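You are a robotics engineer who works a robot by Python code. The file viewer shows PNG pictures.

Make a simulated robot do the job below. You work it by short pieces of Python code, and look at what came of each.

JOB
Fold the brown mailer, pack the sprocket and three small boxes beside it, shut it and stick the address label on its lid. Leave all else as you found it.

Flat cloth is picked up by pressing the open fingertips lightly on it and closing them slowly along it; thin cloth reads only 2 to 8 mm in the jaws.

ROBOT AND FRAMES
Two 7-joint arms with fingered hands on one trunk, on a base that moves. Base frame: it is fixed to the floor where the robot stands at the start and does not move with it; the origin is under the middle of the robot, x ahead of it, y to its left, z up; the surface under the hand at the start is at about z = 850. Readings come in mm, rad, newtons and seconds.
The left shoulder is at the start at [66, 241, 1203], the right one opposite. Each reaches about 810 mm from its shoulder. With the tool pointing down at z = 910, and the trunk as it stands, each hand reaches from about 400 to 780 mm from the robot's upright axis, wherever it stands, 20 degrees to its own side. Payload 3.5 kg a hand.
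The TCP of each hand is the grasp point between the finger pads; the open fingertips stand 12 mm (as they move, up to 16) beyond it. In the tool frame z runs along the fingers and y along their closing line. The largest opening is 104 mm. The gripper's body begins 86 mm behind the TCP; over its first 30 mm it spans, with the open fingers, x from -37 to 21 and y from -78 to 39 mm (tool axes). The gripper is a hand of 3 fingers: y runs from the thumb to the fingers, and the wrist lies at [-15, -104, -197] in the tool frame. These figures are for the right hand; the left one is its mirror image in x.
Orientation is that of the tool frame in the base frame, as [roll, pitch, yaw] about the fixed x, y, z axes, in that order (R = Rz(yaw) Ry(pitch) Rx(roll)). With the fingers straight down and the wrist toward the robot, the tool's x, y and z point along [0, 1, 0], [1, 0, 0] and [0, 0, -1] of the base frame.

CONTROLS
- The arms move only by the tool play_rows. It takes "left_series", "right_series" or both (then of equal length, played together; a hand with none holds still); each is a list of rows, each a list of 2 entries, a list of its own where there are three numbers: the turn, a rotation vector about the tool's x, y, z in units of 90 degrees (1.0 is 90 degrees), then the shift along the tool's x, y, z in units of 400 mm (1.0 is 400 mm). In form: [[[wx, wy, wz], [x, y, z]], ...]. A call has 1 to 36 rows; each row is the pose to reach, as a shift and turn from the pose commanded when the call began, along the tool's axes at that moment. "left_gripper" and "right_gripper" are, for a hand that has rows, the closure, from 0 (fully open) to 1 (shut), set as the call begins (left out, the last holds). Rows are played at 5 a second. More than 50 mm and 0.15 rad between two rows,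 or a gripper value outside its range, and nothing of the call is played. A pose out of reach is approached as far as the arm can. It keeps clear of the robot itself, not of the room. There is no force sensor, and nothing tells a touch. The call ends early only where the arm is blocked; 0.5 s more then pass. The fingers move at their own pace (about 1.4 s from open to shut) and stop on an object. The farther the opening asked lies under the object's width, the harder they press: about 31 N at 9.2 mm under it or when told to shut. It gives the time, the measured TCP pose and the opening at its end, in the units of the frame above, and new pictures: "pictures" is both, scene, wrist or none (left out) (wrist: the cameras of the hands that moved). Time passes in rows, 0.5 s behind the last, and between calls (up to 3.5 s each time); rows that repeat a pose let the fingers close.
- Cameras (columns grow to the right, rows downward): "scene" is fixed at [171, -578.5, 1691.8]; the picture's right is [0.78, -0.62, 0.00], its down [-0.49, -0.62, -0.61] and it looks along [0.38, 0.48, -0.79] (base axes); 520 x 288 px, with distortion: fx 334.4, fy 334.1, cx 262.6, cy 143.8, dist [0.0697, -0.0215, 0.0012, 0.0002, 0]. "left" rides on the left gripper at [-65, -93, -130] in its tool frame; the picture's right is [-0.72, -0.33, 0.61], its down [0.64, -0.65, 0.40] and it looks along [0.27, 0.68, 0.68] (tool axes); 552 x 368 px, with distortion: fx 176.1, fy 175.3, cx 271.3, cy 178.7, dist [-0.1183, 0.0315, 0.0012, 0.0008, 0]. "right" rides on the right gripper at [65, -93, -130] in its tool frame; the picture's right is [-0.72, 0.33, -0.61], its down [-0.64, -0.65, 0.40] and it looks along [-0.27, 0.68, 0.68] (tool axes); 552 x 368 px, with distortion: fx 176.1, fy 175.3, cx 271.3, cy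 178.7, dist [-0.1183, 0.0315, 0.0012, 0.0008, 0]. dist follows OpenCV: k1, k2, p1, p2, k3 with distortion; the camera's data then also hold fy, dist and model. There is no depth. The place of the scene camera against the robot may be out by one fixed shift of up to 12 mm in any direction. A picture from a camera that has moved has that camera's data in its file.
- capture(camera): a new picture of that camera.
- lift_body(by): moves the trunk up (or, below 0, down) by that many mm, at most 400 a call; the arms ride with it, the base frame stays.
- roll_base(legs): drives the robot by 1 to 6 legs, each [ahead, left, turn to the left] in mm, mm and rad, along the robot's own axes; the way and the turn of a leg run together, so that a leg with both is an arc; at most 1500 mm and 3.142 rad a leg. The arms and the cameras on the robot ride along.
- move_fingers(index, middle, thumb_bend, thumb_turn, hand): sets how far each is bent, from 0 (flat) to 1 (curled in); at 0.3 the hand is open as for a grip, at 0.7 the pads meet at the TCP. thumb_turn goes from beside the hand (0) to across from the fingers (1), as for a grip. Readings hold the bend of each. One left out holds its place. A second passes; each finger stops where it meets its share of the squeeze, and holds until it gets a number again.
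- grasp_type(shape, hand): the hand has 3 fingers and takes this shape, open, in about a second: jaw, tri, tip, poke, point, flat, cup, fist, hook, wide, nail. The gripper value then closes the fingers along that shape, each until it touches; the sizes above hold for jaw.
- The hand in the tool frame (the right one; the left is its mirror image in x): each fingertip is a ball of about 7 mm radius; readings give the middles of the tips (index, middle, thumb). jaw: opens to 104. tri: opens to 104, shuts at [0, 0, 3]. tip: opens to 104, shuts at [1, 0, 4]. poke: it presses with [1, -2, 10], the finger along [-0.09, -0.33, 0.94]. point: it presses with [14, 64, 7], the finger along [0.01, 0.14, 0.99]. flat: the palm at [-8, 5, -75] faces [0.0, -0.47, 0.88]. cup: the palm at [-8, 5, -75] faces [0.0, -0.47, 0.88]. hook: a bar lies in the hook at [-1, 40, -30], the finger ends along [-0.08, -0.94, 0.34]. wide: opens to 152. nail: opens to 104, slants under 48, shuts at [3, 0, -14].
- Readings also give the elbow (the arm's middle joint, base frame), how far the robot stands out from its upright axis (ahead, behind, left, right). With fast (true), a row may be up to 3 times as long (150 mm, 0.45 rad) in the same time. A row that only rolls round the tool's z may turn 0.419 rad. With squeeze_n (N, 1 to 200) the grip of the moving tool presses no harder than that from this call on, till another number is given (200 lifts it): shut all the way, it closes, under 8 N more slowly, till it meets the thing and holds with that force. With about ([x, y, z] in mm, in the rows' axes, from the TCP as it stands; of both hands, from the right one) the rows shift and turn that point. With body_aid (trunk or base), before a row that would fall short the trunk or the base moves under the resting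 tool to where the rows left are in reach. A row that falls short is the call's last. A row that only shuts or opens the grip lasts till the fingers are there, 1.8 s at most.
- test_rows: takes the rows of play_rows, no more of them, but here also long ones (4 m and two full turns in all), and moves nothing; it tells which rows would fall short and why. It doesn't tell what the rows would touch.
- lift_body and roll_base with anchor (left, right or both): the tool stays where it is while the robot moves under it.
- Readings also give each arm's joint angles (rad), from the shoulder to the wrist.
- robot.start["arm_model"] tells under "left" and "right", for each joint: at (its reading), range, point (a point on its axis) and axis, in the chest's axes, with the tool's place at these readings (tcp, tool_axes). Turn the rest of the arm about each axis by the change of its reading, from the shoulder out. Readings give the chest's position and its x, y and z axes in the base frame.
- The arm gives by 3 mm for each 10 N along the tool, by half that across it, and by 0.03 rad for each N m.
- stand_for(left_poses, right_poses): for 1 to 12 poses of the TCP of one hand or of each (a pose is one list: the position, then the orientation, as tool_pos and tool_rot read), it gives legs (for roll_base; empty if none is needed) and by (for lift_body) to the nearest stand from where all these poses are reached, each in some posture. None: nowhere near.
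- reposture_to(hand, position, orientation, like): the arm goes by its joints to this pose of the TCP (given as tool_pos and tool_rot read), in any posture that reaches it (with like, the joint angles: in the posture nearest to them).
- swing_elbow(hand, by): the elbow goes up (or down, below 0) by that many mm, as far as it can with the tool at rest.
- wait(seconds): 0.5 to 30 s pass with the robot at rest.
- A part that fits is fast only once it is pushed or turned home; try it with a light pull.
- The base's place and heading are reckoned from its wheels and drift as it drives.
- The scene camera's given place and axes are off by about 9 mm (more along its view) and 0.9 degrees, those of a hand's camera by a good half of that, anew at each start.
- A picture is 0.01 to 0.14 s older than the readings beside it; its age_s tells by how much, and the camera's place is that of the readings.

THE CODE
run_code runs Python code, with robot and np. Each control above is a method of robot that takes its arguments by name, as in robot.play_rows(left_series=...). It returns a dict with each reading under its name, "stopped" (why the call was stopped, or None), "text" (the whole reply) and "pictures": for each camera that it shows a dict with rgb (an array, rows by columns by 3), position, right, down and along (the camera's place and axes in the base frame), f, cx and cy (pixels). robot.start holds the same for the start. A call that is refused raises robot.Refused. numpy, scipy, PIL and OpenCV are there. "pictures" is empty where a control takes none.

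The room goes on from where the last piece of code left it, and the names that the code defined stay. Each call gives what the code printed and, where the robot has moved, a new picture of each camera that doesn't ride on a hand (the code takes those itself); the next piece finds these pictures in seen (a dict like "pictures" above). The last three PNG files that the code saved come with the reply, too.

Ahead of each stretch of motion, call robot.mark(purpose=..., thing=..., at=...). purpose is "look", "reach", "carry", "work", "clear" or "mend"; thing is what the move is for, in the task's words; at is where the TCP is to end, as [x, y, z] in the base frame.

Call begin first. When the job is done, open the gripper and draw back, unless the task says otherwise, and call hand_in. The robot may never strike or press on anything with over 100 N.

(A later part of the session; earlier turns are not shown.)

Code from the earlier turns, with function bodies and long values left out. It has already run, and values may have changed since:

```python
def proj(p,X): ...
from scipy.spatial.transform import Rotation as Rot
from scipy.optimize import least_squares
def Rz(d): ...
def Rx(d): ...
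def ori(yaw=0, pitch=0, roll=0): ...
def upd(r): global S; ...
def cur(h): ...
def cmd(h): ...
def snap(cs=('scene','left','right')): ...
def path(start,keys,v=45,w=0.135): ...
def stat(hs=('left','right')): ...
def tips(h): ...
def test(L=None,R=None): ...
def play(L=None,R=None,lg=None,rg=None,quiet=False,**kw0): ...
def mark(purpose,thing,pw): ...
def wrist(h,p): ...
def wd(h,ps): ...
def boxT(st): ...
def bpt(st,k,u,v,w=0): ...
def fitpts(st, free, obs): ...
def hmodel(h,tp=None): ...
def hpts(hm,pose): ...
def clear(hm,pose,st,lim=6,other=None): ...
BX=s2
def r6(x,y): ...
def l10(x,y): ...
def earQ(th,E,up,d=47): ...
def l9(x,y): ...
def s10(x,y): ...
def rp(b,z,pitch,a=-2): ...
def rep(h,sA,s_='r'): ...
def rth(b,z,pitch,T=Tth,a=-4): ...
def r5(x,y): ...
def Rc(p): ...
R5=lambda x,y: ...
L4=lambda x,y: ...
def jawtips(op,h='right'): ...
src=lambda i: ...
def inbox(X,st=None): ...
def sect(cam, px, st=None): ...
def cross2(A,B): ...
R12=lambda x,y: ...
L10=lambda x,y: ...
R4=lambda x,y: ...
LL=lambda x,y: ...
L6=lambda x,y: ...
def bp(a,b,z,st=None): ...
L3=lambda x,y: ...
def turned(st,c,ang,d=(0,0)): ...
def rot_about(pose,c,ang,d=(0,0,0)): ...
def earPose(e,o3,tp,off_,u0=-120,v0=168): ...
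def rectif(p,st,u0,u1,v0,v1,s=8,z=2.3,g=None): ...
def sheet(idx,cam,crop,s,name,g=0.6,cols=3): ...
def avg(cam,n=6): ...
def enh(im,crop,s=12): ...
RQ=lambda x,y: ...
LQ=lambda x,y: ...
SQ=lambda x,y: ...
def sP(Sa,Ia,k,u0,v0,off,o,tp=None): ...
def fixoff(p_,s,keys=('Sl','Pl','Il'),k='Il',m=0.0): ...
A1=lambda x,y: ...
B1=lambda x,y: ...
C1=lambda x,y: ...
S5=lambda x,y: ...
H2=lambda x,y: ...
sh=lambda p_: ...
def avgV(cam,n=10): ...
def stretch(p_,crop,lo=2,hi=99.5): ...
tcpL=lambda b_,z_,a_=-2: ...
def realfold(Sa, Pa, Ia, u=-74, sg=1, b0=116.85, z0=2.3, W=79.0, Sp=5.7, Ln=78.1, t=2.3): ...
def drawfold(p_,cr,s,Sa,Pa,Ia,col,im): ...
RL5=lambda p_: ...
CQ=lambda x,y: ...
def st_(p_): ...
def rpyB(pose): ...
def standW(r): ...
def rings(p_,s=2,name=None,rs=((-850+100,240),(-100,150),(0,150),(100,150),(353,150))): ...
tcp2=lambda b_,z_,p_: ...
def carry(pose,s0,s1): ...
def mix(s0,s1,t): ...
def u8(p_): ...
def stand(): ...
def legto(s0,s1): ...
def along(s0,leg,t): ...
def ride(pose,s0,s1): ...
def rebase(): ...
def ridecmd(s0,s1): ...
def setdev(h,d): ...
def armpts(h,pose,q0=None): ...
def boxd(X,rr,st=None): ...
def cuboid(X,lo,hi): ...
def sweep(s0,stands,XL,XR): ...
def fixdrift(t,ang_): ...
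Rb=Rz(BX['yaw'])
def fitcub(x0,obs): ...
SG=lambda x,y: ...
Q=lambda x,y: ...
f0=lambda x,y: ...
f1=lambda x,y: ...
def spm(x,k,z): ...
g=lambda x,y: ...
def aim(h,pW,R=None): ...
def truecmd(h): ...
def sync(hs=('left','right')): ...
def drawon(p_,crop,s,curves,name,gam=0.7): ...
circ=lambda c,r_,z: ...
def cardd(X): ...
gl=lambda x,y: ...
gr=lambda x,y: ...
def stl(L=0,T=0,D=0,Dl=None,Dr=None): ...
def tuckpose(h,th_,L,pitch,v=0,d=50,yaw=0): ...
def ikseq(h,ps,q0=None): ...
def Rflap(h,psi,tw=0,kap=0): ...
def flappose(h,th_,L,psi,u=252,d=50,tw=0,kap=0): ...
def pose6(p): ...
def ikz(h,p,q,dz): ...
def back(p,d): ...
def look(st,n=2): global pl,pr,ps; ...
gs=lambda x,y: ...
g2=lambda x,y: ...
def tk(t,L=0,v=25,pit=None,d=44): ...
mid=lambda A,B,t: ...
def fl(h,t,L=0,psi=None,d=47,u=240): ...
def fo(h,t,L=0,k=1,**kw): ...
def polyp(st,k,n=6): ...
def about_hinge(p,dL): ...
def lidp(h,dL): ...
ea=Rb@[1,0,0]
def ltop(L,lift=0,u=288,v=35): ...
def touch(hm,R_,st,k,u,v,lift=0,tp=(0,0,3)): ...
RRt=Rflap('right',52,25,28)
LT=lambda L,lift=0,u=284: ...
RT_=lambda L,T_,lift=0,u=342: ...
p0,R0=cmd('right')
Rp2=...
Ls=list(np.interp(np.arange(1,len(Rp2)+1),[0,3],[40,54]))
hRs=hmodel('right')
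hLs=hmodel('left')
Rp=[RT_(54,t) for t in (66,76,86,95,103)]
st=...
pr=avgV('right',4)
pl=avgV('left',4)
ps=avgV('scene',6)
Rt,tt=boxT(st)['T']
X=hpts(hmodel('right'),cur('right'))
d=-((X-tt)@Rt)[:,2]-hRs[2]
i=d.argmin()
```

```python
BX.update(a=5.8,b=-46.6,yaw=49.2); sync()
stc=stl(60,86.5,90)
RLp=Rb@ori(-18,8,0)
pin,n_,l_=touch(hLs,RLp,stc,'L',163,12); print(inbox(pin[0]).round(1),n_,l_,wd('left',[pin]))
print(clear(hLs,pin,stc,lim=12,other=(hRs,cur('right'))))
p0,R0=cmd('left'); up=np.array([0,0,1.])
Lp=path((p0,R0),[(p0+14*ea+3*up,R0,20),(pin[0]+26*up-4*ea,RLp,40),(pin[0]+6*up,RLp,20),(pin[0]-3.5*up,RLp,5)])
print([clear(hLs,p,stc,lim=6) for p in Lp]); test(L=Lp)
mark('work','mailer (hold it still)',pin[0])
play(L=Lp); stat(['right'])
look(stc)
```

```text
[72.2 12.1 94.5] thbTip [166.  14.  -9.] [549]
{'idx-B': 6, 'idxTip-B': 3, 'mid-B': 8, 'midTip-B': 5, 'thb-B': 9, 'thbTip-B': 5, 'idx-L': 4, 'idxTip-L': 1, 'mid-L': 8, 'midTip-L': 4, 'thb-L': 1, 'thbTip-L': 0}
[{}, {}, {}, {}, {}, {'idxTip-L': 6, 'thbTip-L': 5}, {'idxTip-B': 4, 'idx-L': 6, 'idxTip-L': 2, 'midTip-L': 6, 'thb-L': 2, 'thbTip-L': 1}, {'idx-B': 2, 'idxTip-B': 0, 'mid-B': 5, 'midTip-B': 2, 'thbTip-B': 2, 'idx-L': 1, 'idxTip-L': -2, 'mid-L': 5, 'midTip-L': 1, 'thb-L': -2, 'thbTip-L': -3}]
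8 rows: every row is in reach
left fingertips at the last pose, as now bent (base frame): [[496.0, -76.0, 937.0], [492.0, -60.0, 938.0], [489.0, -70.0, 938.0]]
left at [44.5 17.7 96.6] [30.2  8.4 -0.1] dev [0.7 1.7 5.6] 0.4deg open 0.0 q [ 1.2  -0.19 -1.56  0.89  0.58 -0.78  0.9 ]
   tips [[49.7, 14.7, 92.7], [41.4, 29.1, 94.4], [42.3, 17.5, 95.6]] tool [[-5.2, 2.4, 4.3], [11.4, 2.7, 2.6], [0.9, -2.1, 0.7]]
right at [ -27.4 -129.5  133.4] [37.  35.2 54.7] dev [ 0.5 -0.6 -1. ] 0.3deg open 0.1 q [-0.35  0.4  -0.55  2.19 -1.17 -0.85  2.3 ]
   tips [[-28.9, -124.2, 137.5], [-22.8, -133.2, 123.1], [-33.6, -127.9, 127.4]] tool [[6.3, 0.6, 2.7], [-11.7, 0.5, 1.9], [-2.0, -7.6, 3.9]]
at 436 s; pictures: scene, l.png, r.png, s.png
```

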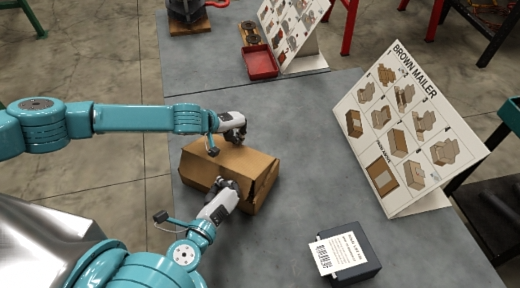

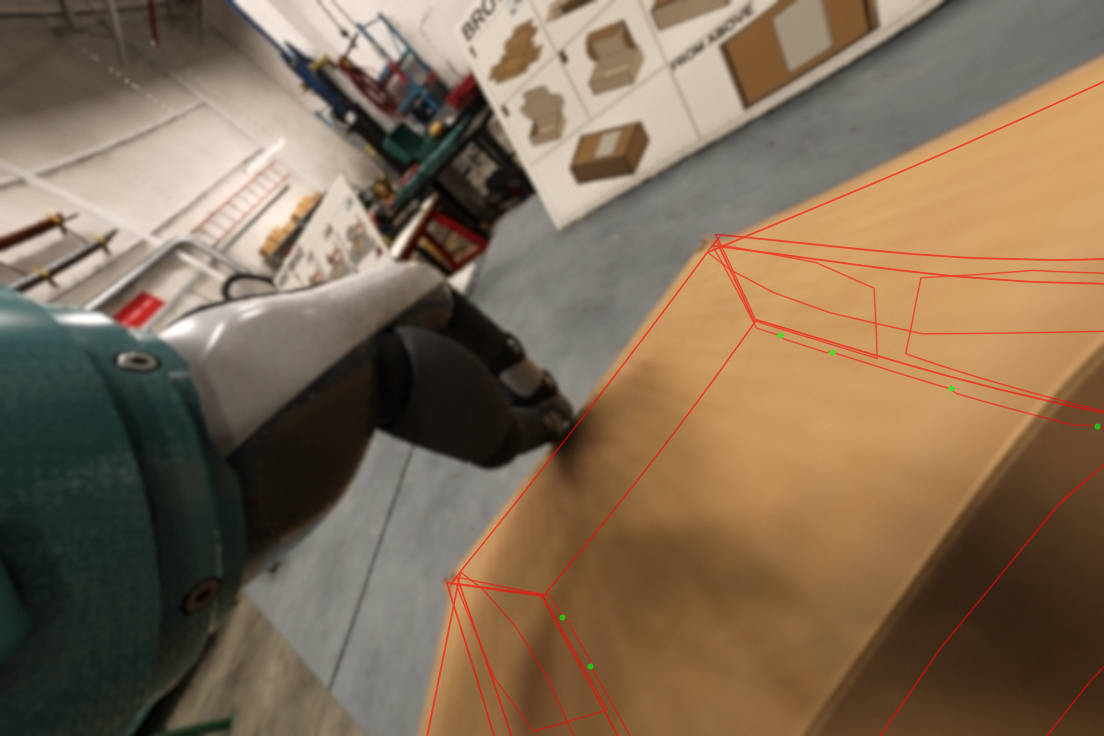

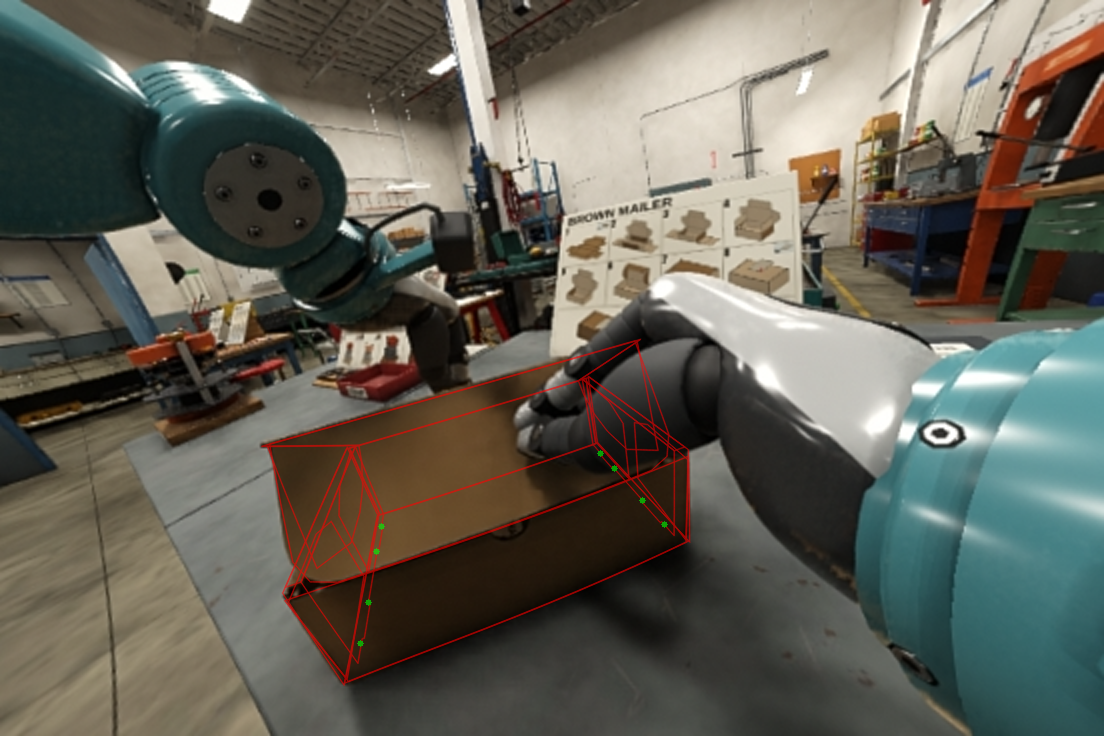

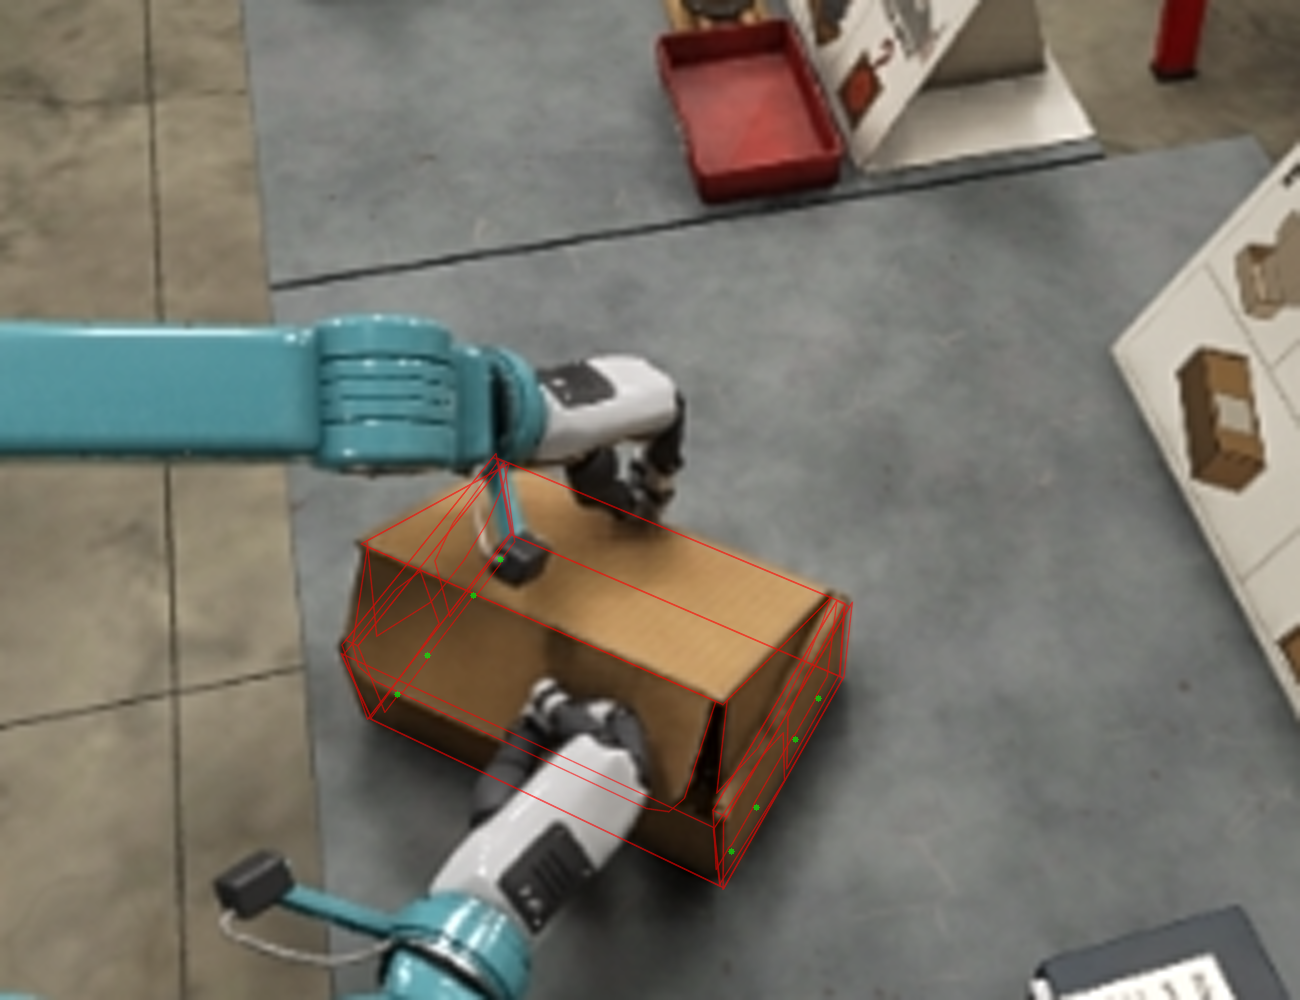

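```python
sync(); stat()
X=hpts(hmodel('right'),cur('right')); Rt,tt=boxT(stc)['T']; d=-((X-tt)@Rt)[:,2]-hRs[2]; i=d.argmin(); lc=(X[i]-tt)@Rt; print(hRs[0][i],lc.round(1))
pr0,Rr0=cmd('right')
def RF(L,T_): return (pr0+bpt(stl(L,T_,90),'T',*lc)-bpt(stc,'T',*lc),Rr0)
for L,T_ in ((60,86.5),(58.5,92),(57.5,98),(57,104),(62,104),(67,104)): print(L,T_,inbox(RF(L,T_)[0]).round(1),inbox(bpt(stl(L,T_,90),'T',375,0,-1.1)).round(1))
mark('work','mailer (tuck)',RF(66,104)[0])
play(R=[RF(58.5,92),RF(57.5,98),RF(57,104)])
def look2(st):
    global pl,pr,ps
    snap(); pr=avgV('right',3); pl=avgV('left',3); ps=avgV('scene',4)
    drawon(pr,(110,160,370,350),5,[(polyp(st,'T'),'red'),(polyp(st,'F'),'cyan')],'r.png',gam=.55)
    drawon(pl,(200,0,552,368),3,[(polyp(st,'T'),'red'),(polyp(st,'L'),'cyan')],'l.png',gam=.7)
    drawon(ps,(165,120,295,230),10,[(polyp(st,'T'),'red'),(polyp(st,'F'),'cyan'),(polyp(st,'L'),'yellow')],'s.png',gam=.6)
look2(stl(57,104,90))
```

```text
left at [44.5 17.7 96.6] [30.2  8.4 -0.1] dev [0.5 1.7 5.9] 0.4deg open 0.0 q [ 1.2  -0.19 -1.56  0.89  0.58 -0.78  0.9 ]
   tips [[49.7, 14.7, 92.7], [41.4, 29.1, 94.4], [42.3, 17.5, 95.6]] tool [[-5.2, 2.4, 4.3], [11.4, 2.7, 2.6], [0.9, -2.1, 0.7]]
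right at [ -27.4 -129.5  133.4] [37.  35.2 54.7] dev [ 0.1 -1.2 -1.7] 0.3deg open 0.1 q [-0.35  0.4  -0.55  2.19 -1.17 -0.85  2.3 ]
   tips [[-28.9, -124.2, 137.5], [-22.8, -133.2, 123.1], [-33.6, -127.9, 127.4]] tool [[6.3, 0.6, 2.7], [-11.7, 0.5, 1.9], [-2.0, -7.6, 3.9]]
mid [331.1 -47.8  -8.6]
60 86.5 [-83.6 -28.2 135.1] [-93.6  -0.   89.9]
58.5 92 [-80.2 -28.2 136.9] [-87.3  -0.   90.6]
57.5 98 [-77.  -28.2 137.3] [-80.3   0.   89.9]
57 104 [-74.  -28.2 136.6] [-73.1   0.   88.4]
62 104 [-78.1 -28.2 124.1] [-73.3   0.   75.4]
67 104 [-81.  -28.2 111.2] [-72.4  -0.   62.5]
right at [ -21.6 -123.6  136.1] [37.2 35.4 54.7] dev [-0.4 -2.6 -0.5] 0.2deg open 0.1 q [-0.32  0.4  -0.54  2.19 -1.14 -0.84  2.27]
   tips [[-23.3, -117.2, 140.0], [-19.7, -126.5, 126.5], [-27.3, -122.9, 130.6]] tool [[6.7, 0.5, 3.7], [-9.8, -1.7, 2.1], [-2.2, -7.1, 2.9]]
at 443 s; pictures: scene, r.png, l.png, s.png
```

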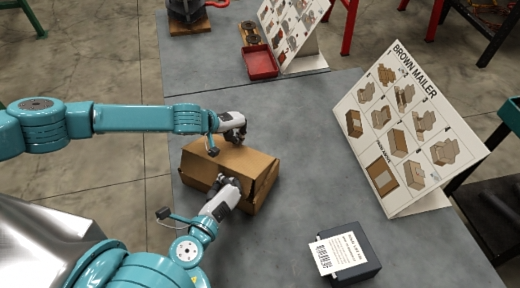

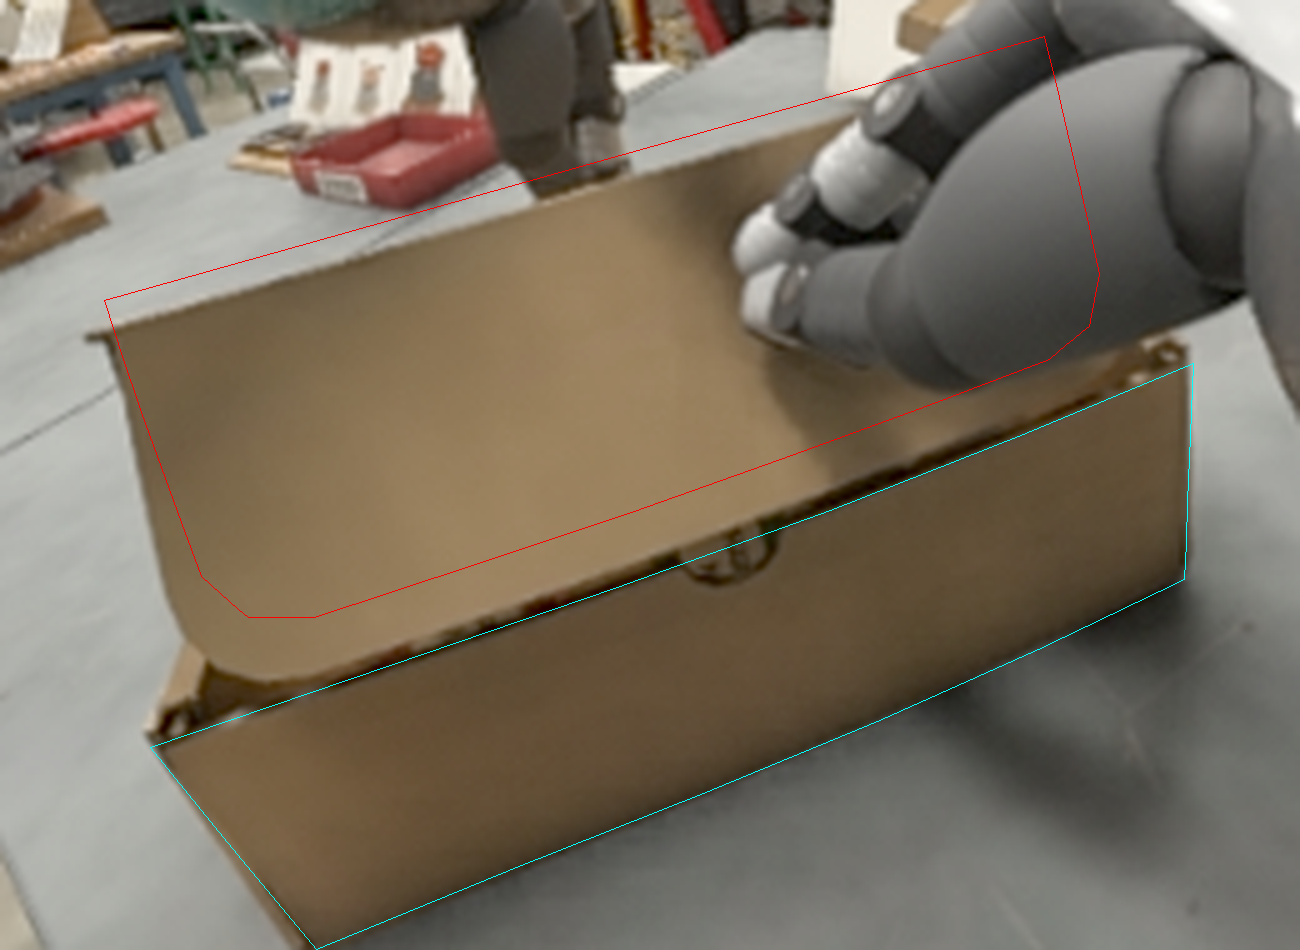

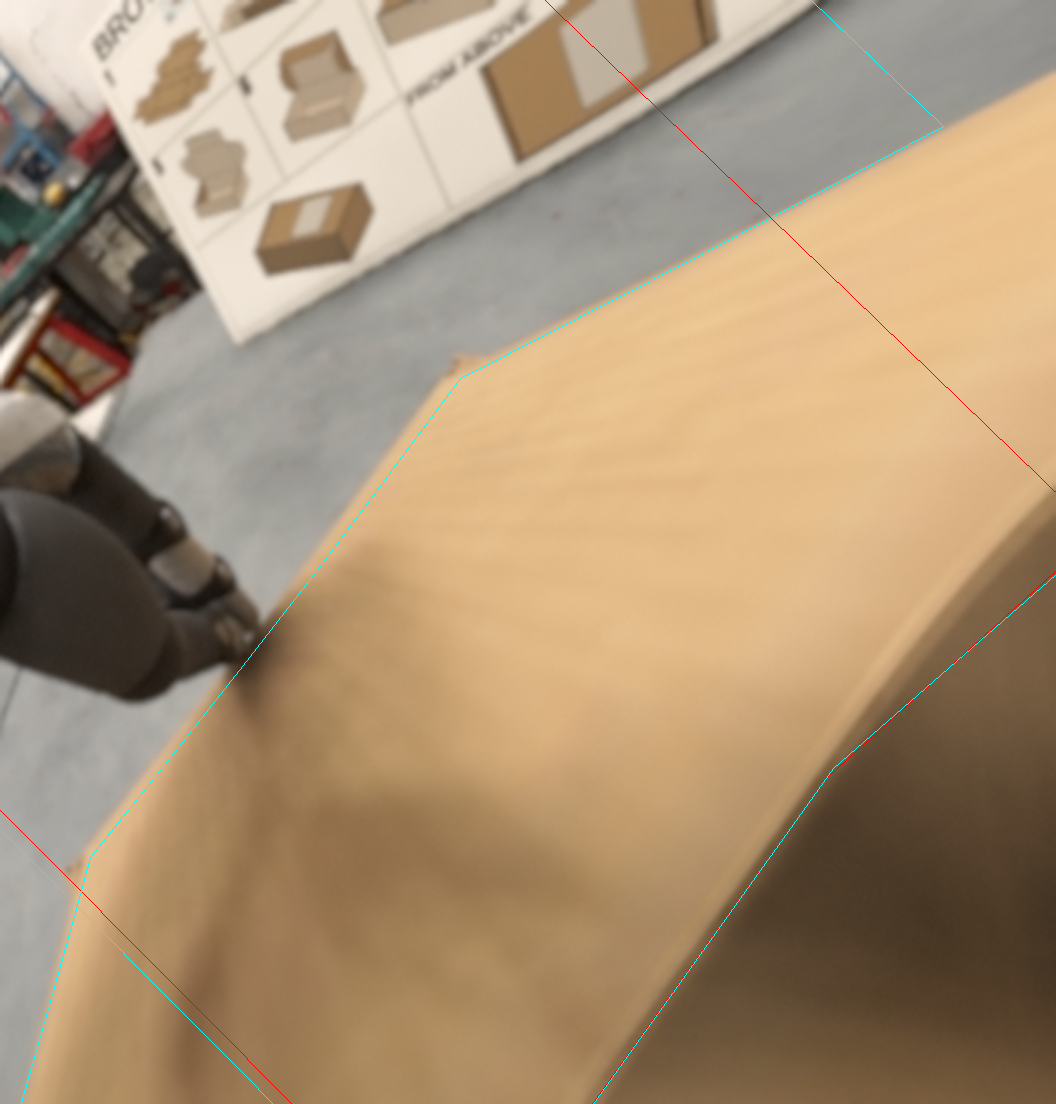

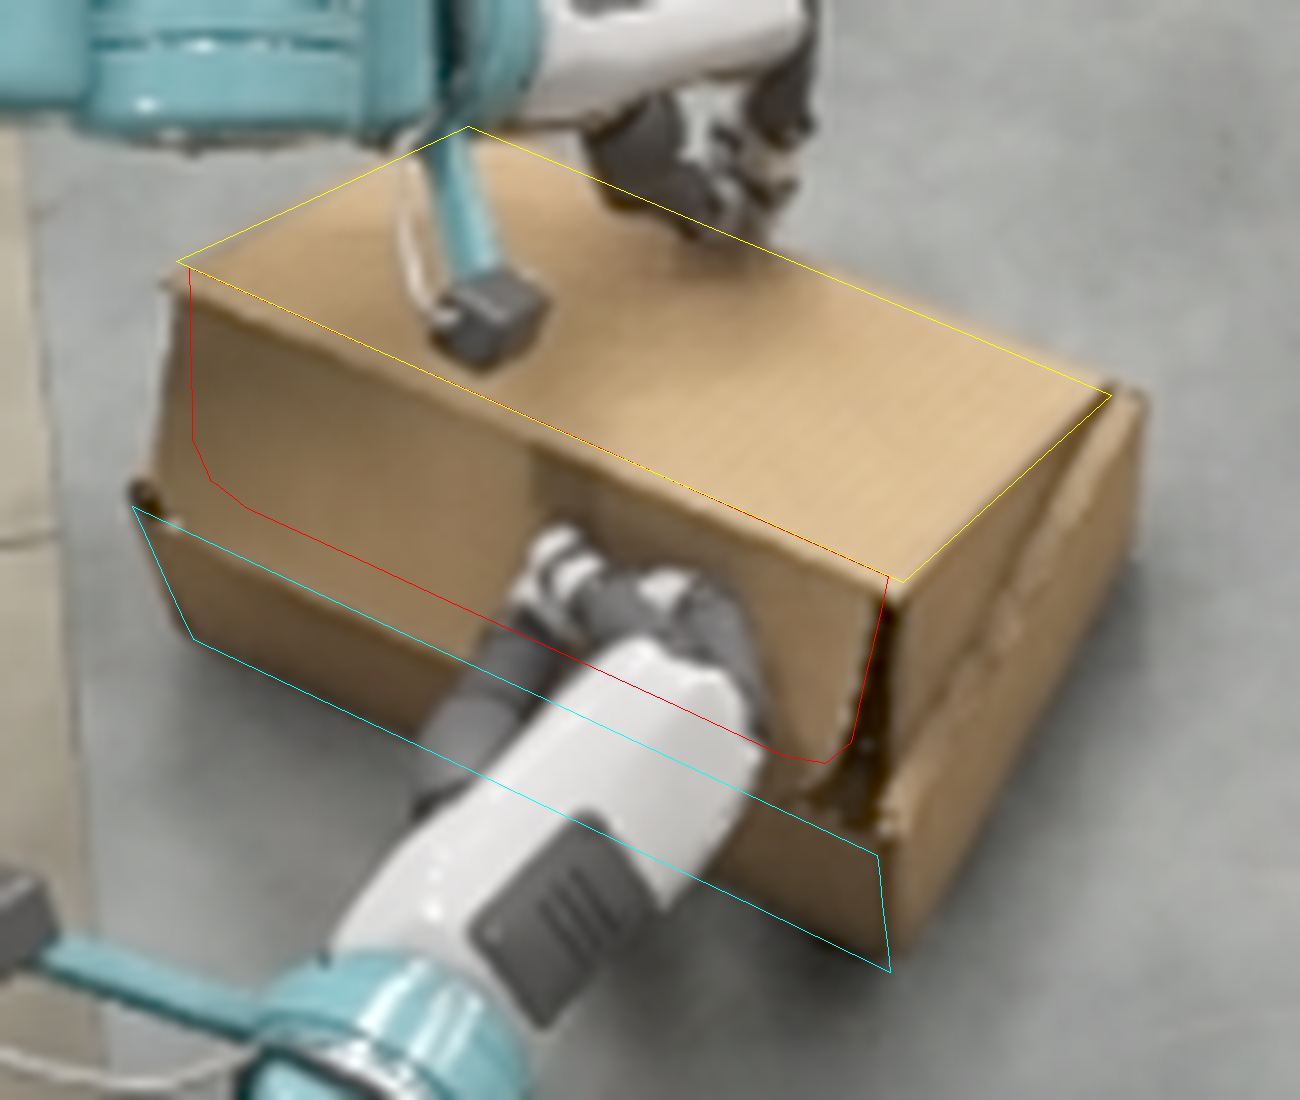

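```python
gr2=lambda x,y:(110+x/5-.5,160+y/5-.5); gs2=lambda x,y:(165+x/10-.5,120+y/10-.5); gl2=lambda x,y:(200+x/3-.5,y/3-.5)
def fitedge(st,free,pts,edges):
    # pts: (cam,panel,u,v,w,px); edges: (cam,panel,(u0,v0),(u1,v1),w,px)
    def f(x):
        s=dict(st); s.update(zip(free,x)); T=boxT(s); r=[]
        Pp=lambda k,u,v,w:T[k][0]@np.array([u,v,w],float)+T[k][1]
        for c,k,u,v,w,px in pts: r+=list(proj(c,Pp(k,u,v,w))[0]-np.array(px))
        for c,k,A,B,w,px in edges:
            uv=proj(c,[Pp(k,*(np.array(A)+(np.array(B)-np.array(A))*t),w) for t in np.linspace(0,1,30)]); j=min(np.linalg.norm(uv-px,axis=1).argmin(),28); e=uv[j+1]-uv[j]; e/=np.linalg.norm(e); r.append(e[0]*(px[1]-uv[j,1])-e[1]*(px[0]-uv[j,0]))
        return np.array(r)
    so=least_squares(f,[st[k] for k in free],diff_step=1e-3); s=dict(st); s.update(zip(free,so.x.round(1).tolist())); print({k:s[k] for k in free},so.fun.round(1)); return s
st=fitedge(stl(59,90,90),['a','b','yaw','L','T'],
 [(pr,'L',302,107,0,gr2(90,336)),(pr,'F',-154.6,115.8,-1,gr2(150,745)),(pr,'F',-154.6,-115.8,-1,gr2(1190,362)),(ps,'L',302,107,0,gs2(166,285)),(ps,'L',302,-107,0,gs2(898,597)),(ps,'L',155,-107,0,gs2(1112,388)),(ps,'F',-76.5,-115.8,-1,gs2(893,960))],
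 [(pr,'T',(375,83),(375,-83),-1.1,gr2(400,645)),(pr,'T',(375,83),(375,-83),-1.1,gr2(900,468)),(pr,'T',(302,103),(360,101),-1.1,gr2(160,560)),(ps,'T',(375,83),(375,-83),-1.1,gs2(330,600)),(ps,'T',(302,-103),(360,-101),-1.1,gs2(838,735))])
print(inbox(bpt(st,'T',375,0,-1.1),st).round(1)); look2(st)
```

```text
{'a': 6.5, 'b': -44.7, 'yaw': 49.4, 'L': 59.6, 'T': 90.7} [-0.1  0.2 -0.2  0.1 -0.3 -0.1  0.9 -0.5  0.1  0.1  0.   0.  -0.1  0.8 -0.1  0.2  0.1 -0.3  0.3]
[-89.   -0.   88.2]
at 447 s; pictures: r.png, l.png, s.png
```

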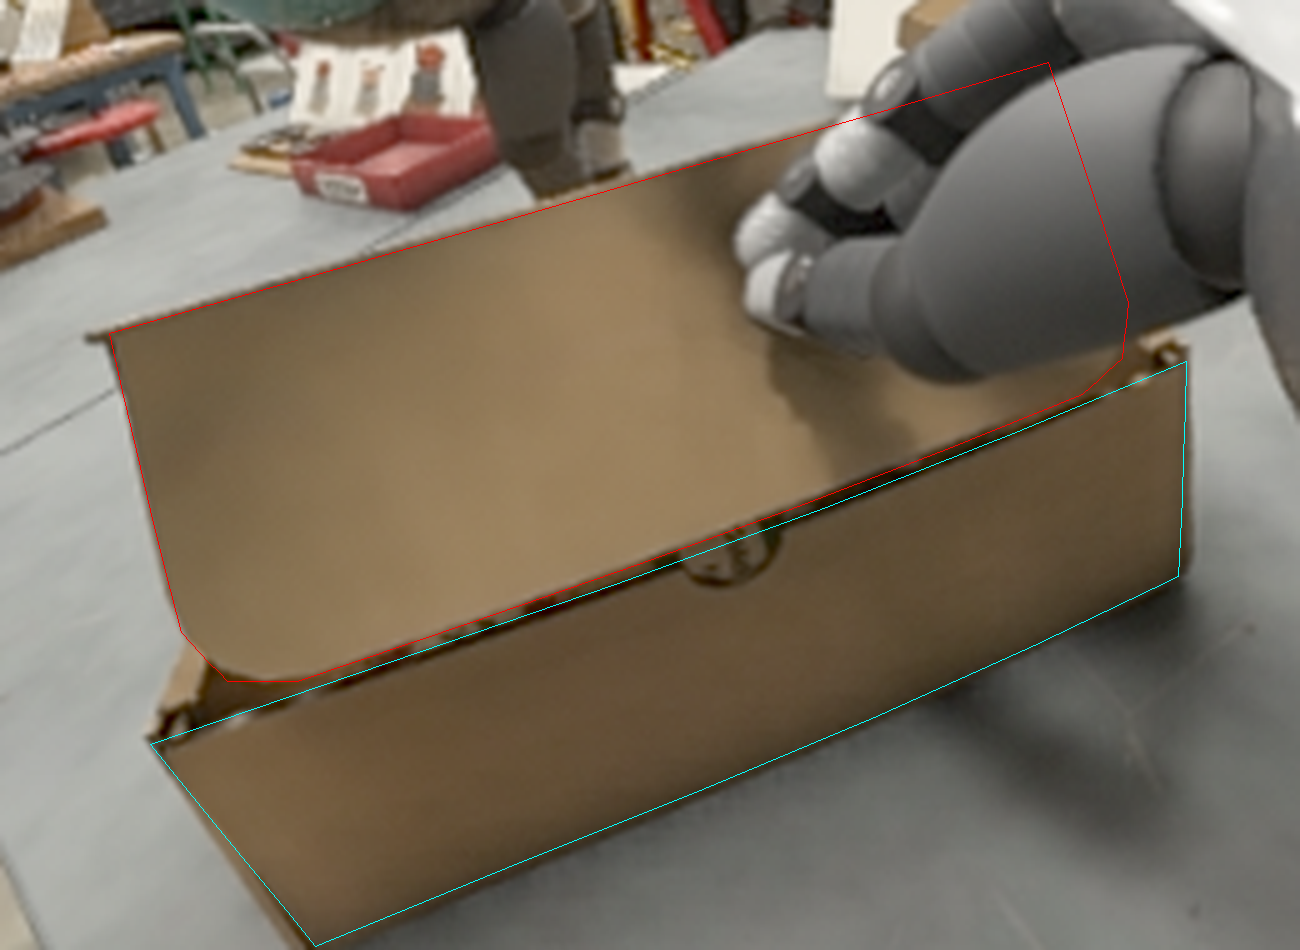

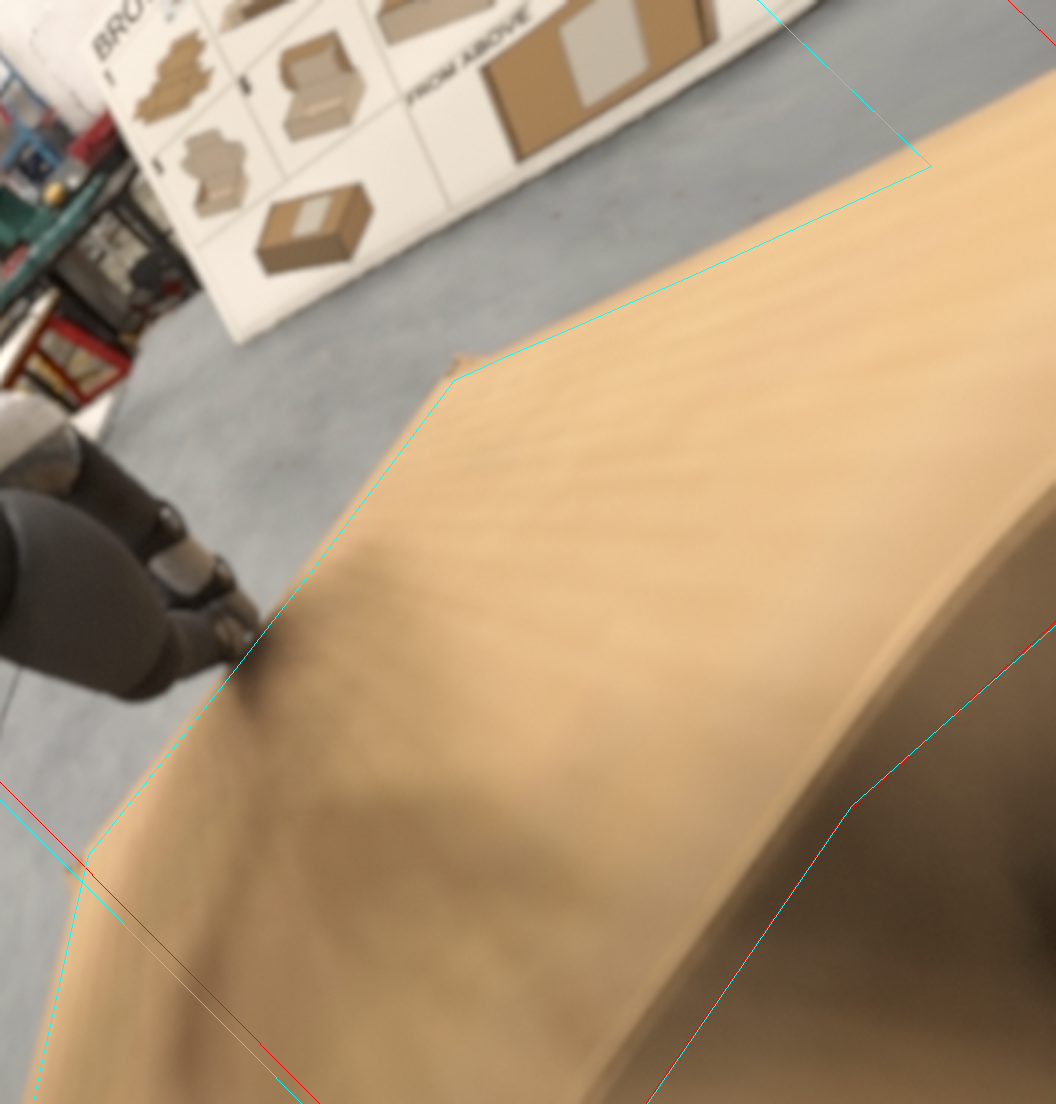

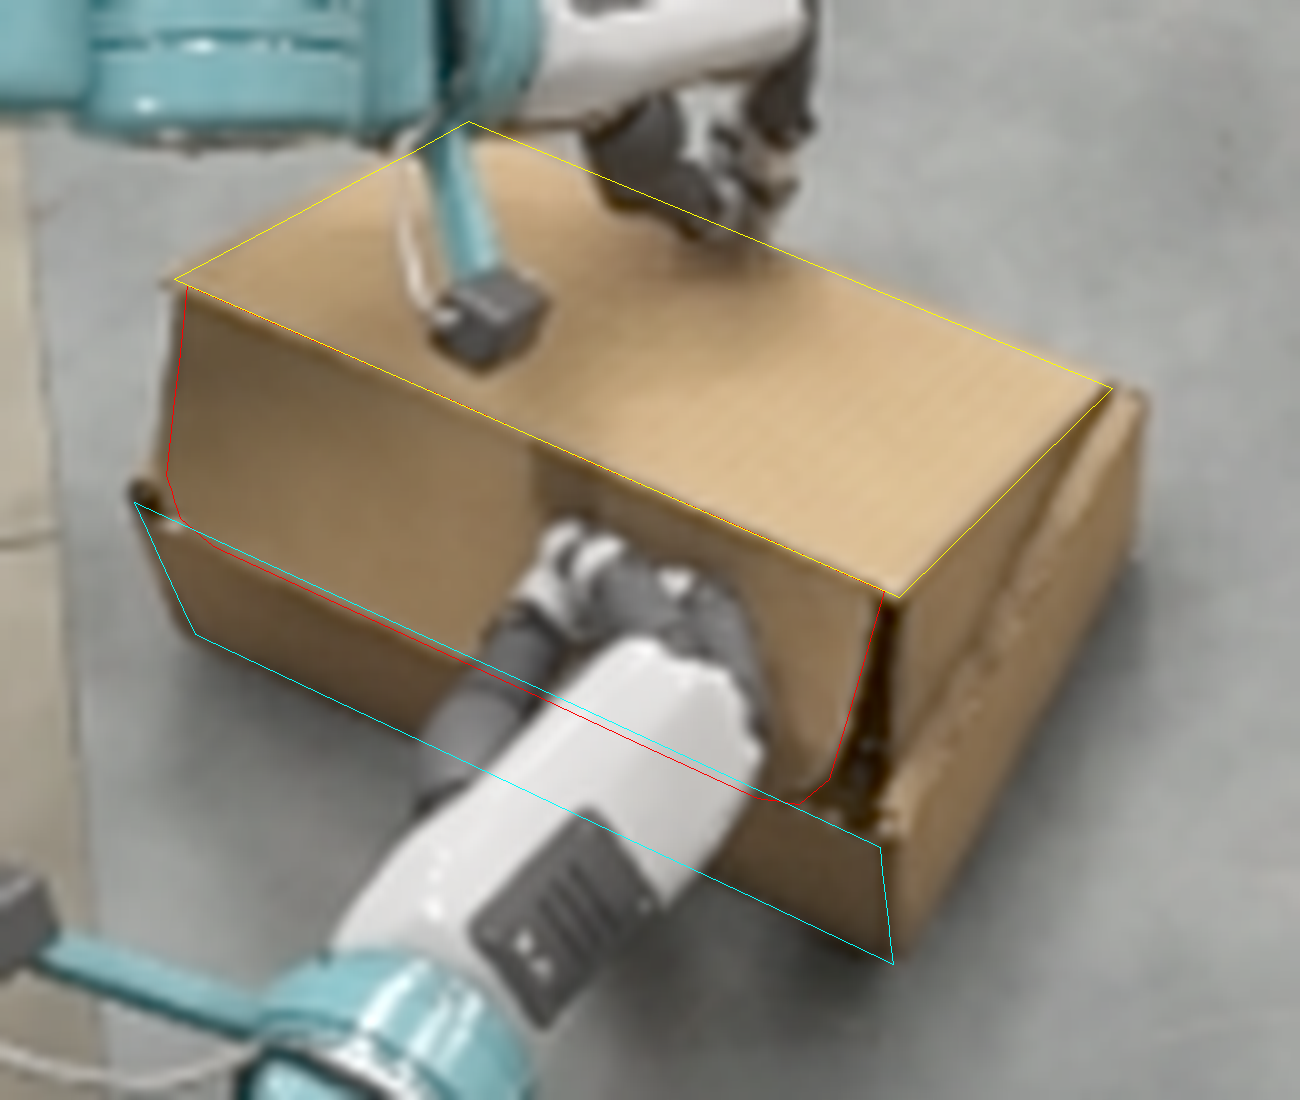

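```python
BX.update(a=st['a'],b=st['b'],yaw=st['yaw']); upd(robot.capture(camera='right')); sync(); stat(['right'])
Rt,tt=boxT(st)['T']; print(((tips('right')-tt)@Rt).round(1))
pr0,Rr0=cmd('right'); piv=tips('right')[1]; ea=Rz(BX['yaw'])@[1,0,0]; eb=Rz(BX['yaw'])@[0,1,0]
def RG2(ang_,da,dz=0):
    Q=Rot.from_rotvec(-eb*np.radians(ang_)).as_matrix(); return (piv+Q@(pr0-piv)+da*ea+dz*up,Q@Rr0)
print(inbox(wrist('right',RG2(0,0))).round(),inbox(wrist('right',RG2(12,8))).round())
play(R=[RG2(4,3,.3),RG2(8,6,.6),RG2(12,8.5,1)],rg=1.0,squeeze_n=30); stat(['left'])
look2(stl(59,102,90)); Rt,tt=boxT(stl(59,102,90))['T']; print(((tips('right')-tt)@Rt).round(1))
```

```text
right at [ -21.6 -123.6  136.1] [37.2 35.4 54.7] dev [-2.7 -2.9 -0.6] 0.2deg open 0.1 q [-0.32  0.4  -0.54  2.19 -1.14 -0.84  2.27]
   tips [[-23.3, -117.2, 140.0], [-19.7, -126.5, 126.5], [-27.3, -122.9, 130.6]] tool [[6.7, 0.5, 3.7], [-9.8, -1.7, 2.1], [-2.2, -7.1, 2.9]]
[[322.6 -24.6 -13.2]
 [336.7 -33.3 -10.9]
 [334.2 -25.2 -14.8]]
[-288.  -76.  182.] [-287.  -76.  137.]
right at [ -18.7 -118.9  137.8] [54.7 57.  55.5] dev [-3.9 -2.9 -0.7] 0.2deg open 0.1 q [-0.31  0.38 -0.56  2.02 -1.59 -0.81  2.67]
   tips [[-18.6, -113.3, 141.7], [-14.9, -121.7, 127.1], [-19.4, -117.7, 134.7]] tool [[5.0, 2.2, 4.1], [-11.5, -1.9, 1.1], [-1.8, -2.0, 2.0]]
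left at [44.4 17.6 96.3] [30.2  8.4 -0.1] dev [0.6 1.4 5.4] 0.4deg open 0.0 q [ 1.2  -0.19 -1.56  0.89  0.58 -0.78  0.9 ]
   tips [[51.2, 14.5, 91.8], [41.3, 29.0, 94.1], [44.5, 17.7, 95.3]] tool [[-6.1, 3.6, 5.1], [11.4, 2.7, 2.6], [0.0, 0.0, 1.0]]
[[317.8 -25.6 -11.9]
 [333.  -33.8 -11.2]
 [325.7 -27.8 -13.5]]
at 454 s; pictures: scene, r.png, l.png, s.png
```

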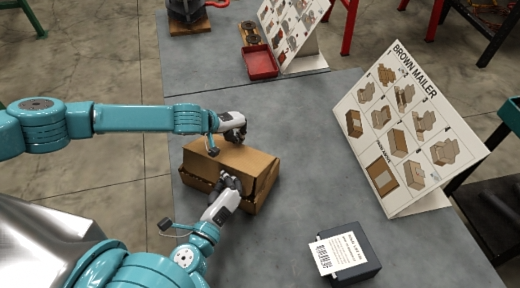

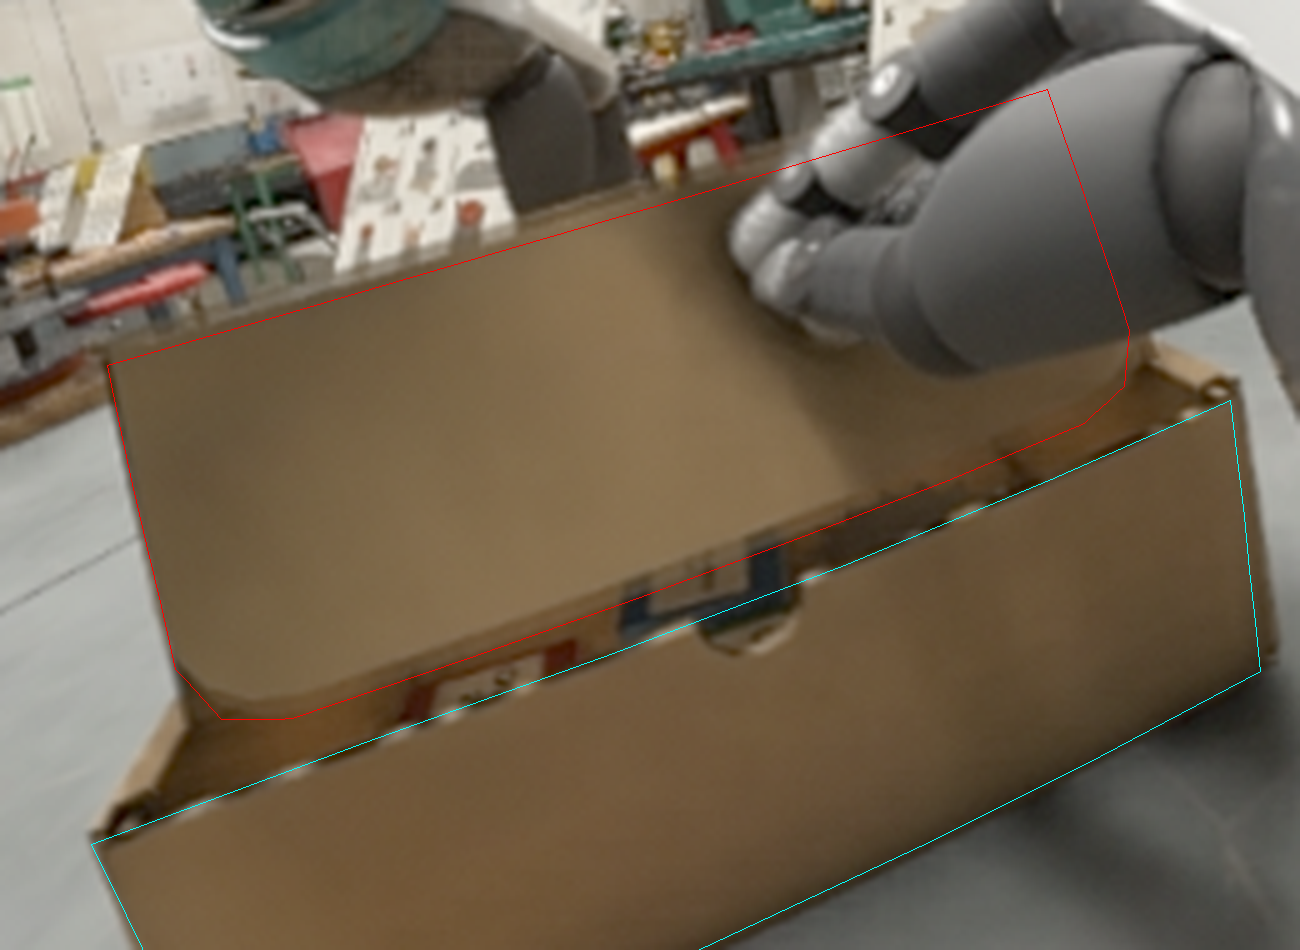

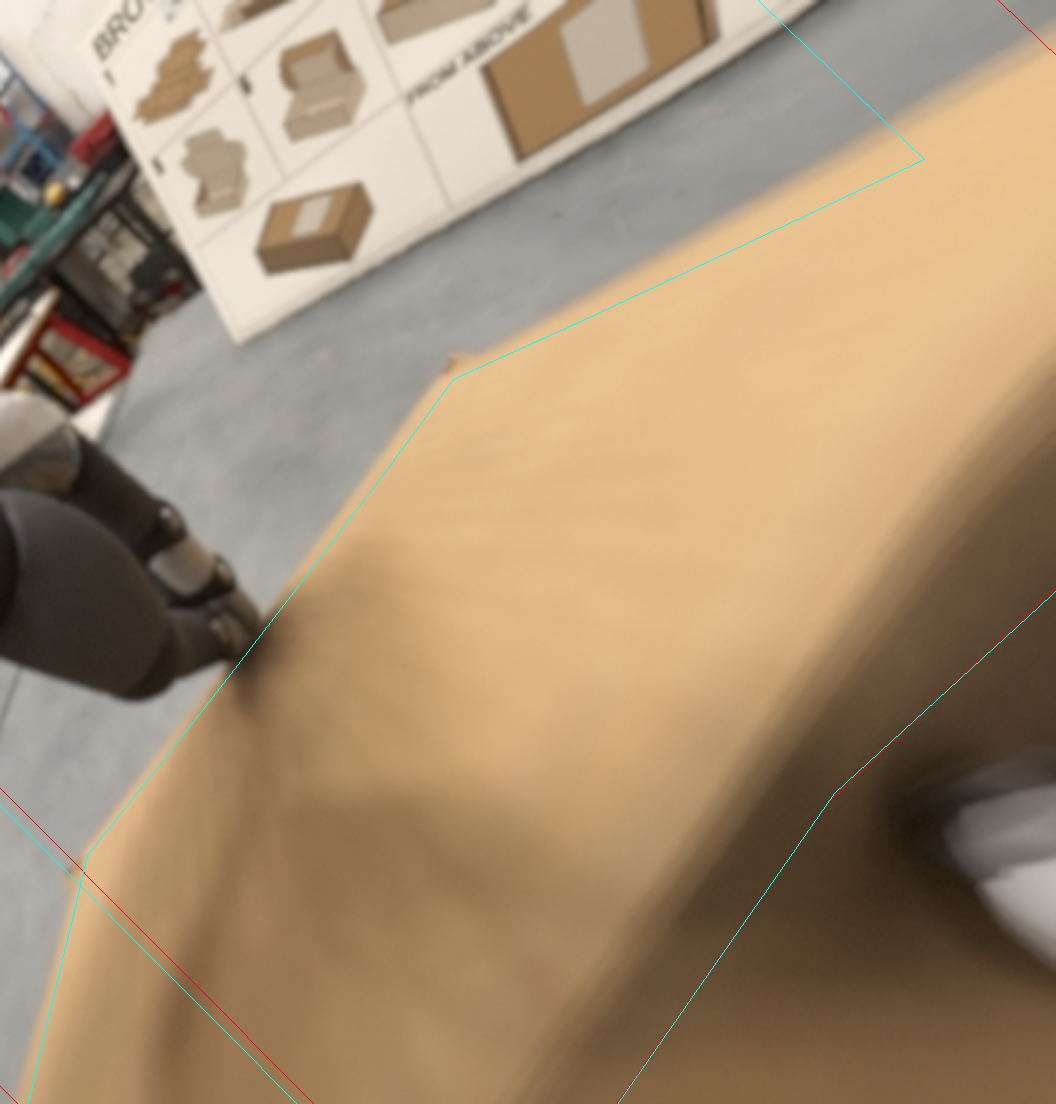

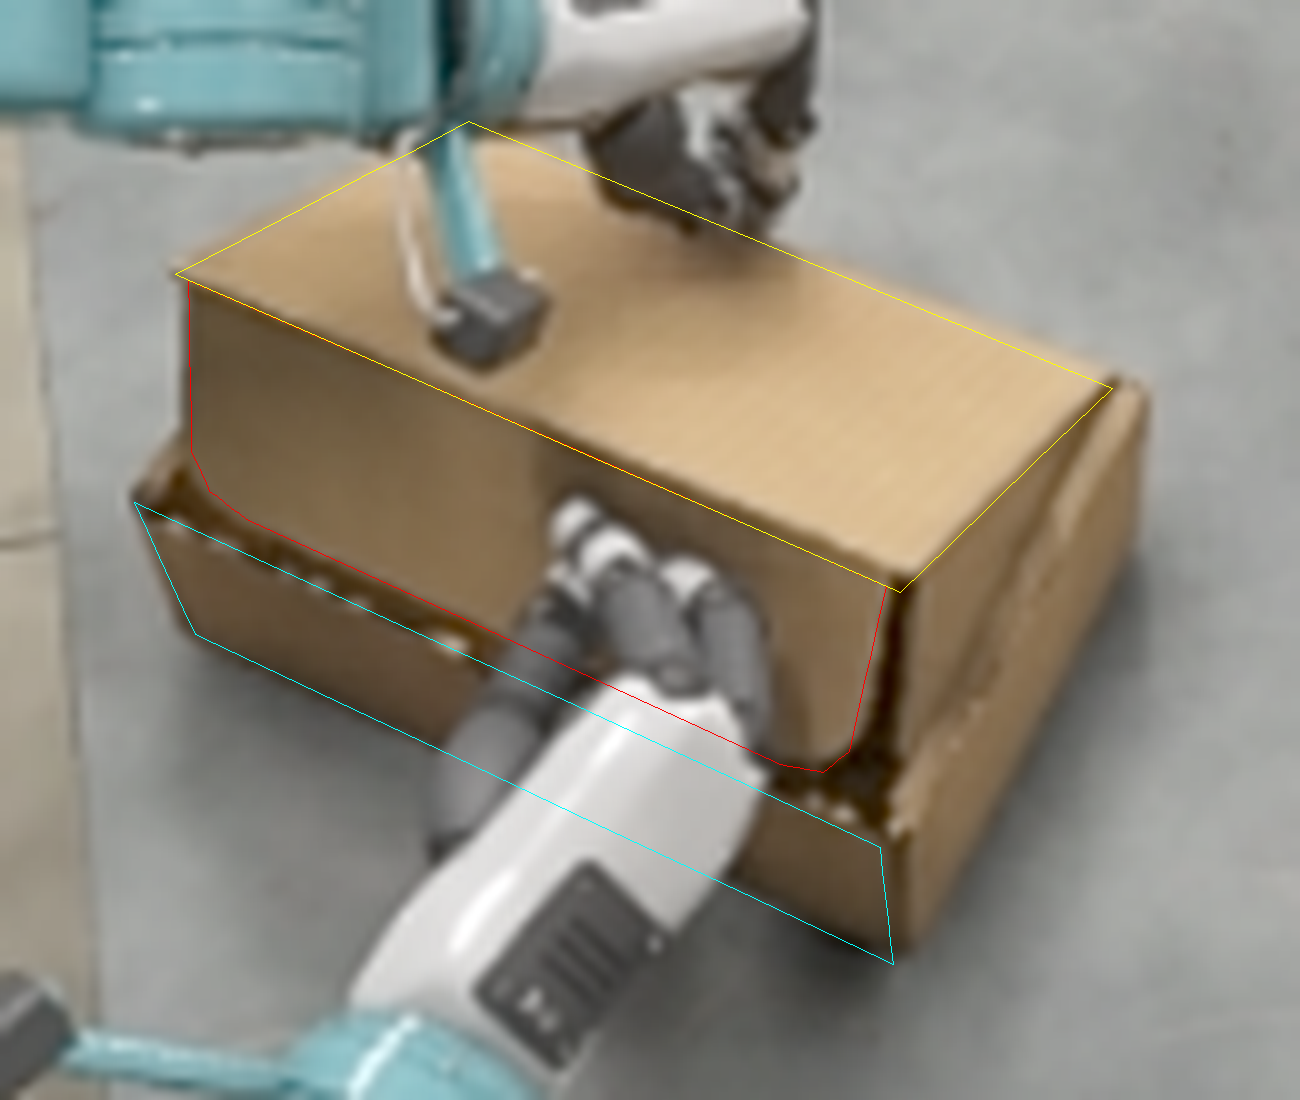

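```python
st=fitedge(stl(58,101,90),['a','b','yaw','L','T'],
 [(pr,'F',-154.6,115.8,-1,gr2(92,842)),(pr,'F',-154.6,-115.8,-1,gr2(1237,395)),(pr,'F',-76.5,-115.8,-1,gr2(1275,662)),(ps,'L',302,107,0,gs2(172,265)),(ps,'L',302,-107,0,gs2(905,578)),(ps,'L',155,-107,0,gs2(1116,380)),(ps,'F',-76.5,-115.8,-1,gs2(903,958))],
 [(pr,'T',(375,83),(375,-83),-1.1,gr2(400,672)),(pr,'T',(375,83),(375,-83),-1.1,gr2(760,532)),(pr,'T',(302,103),(360,101),-1.1,gr2(157,600)),(ps,'T',(375,83),(375,-83),-1.1,gs2(330,560)),(ps,'T',(302,-103),(360,-101),-1.1,gs2(862,700)),(pr,'T',(302,103),(302,-103),-1.1,gr2(400,272))])
tipb=inbox(bpt(st,'T',375,0,-1.1),st); print(tipb.round(1),'radius',np.hypot(tipb[0]-75.1,tipb[2]-79.6).round(1),'wall',np.hypot(-80.7-75.1,0))
```

```text
{'a': 7.6, 'b': -44.8, 'yaw': 49.8, 'L': 57.9, 'T': 100.5} [ 1.2  1.2 -0.4  0.4 -2.2  1.2  0.9  0.2  0.6  0.2 -0.1  0.5 -0.4  0.8  0.4 -1.5  0.5  0.   0.3  1.2]
[-77.5  -0.   87.6] radius 152.8 wall 155.8
at 454 s; pictures: none, as the robot has not moved
```

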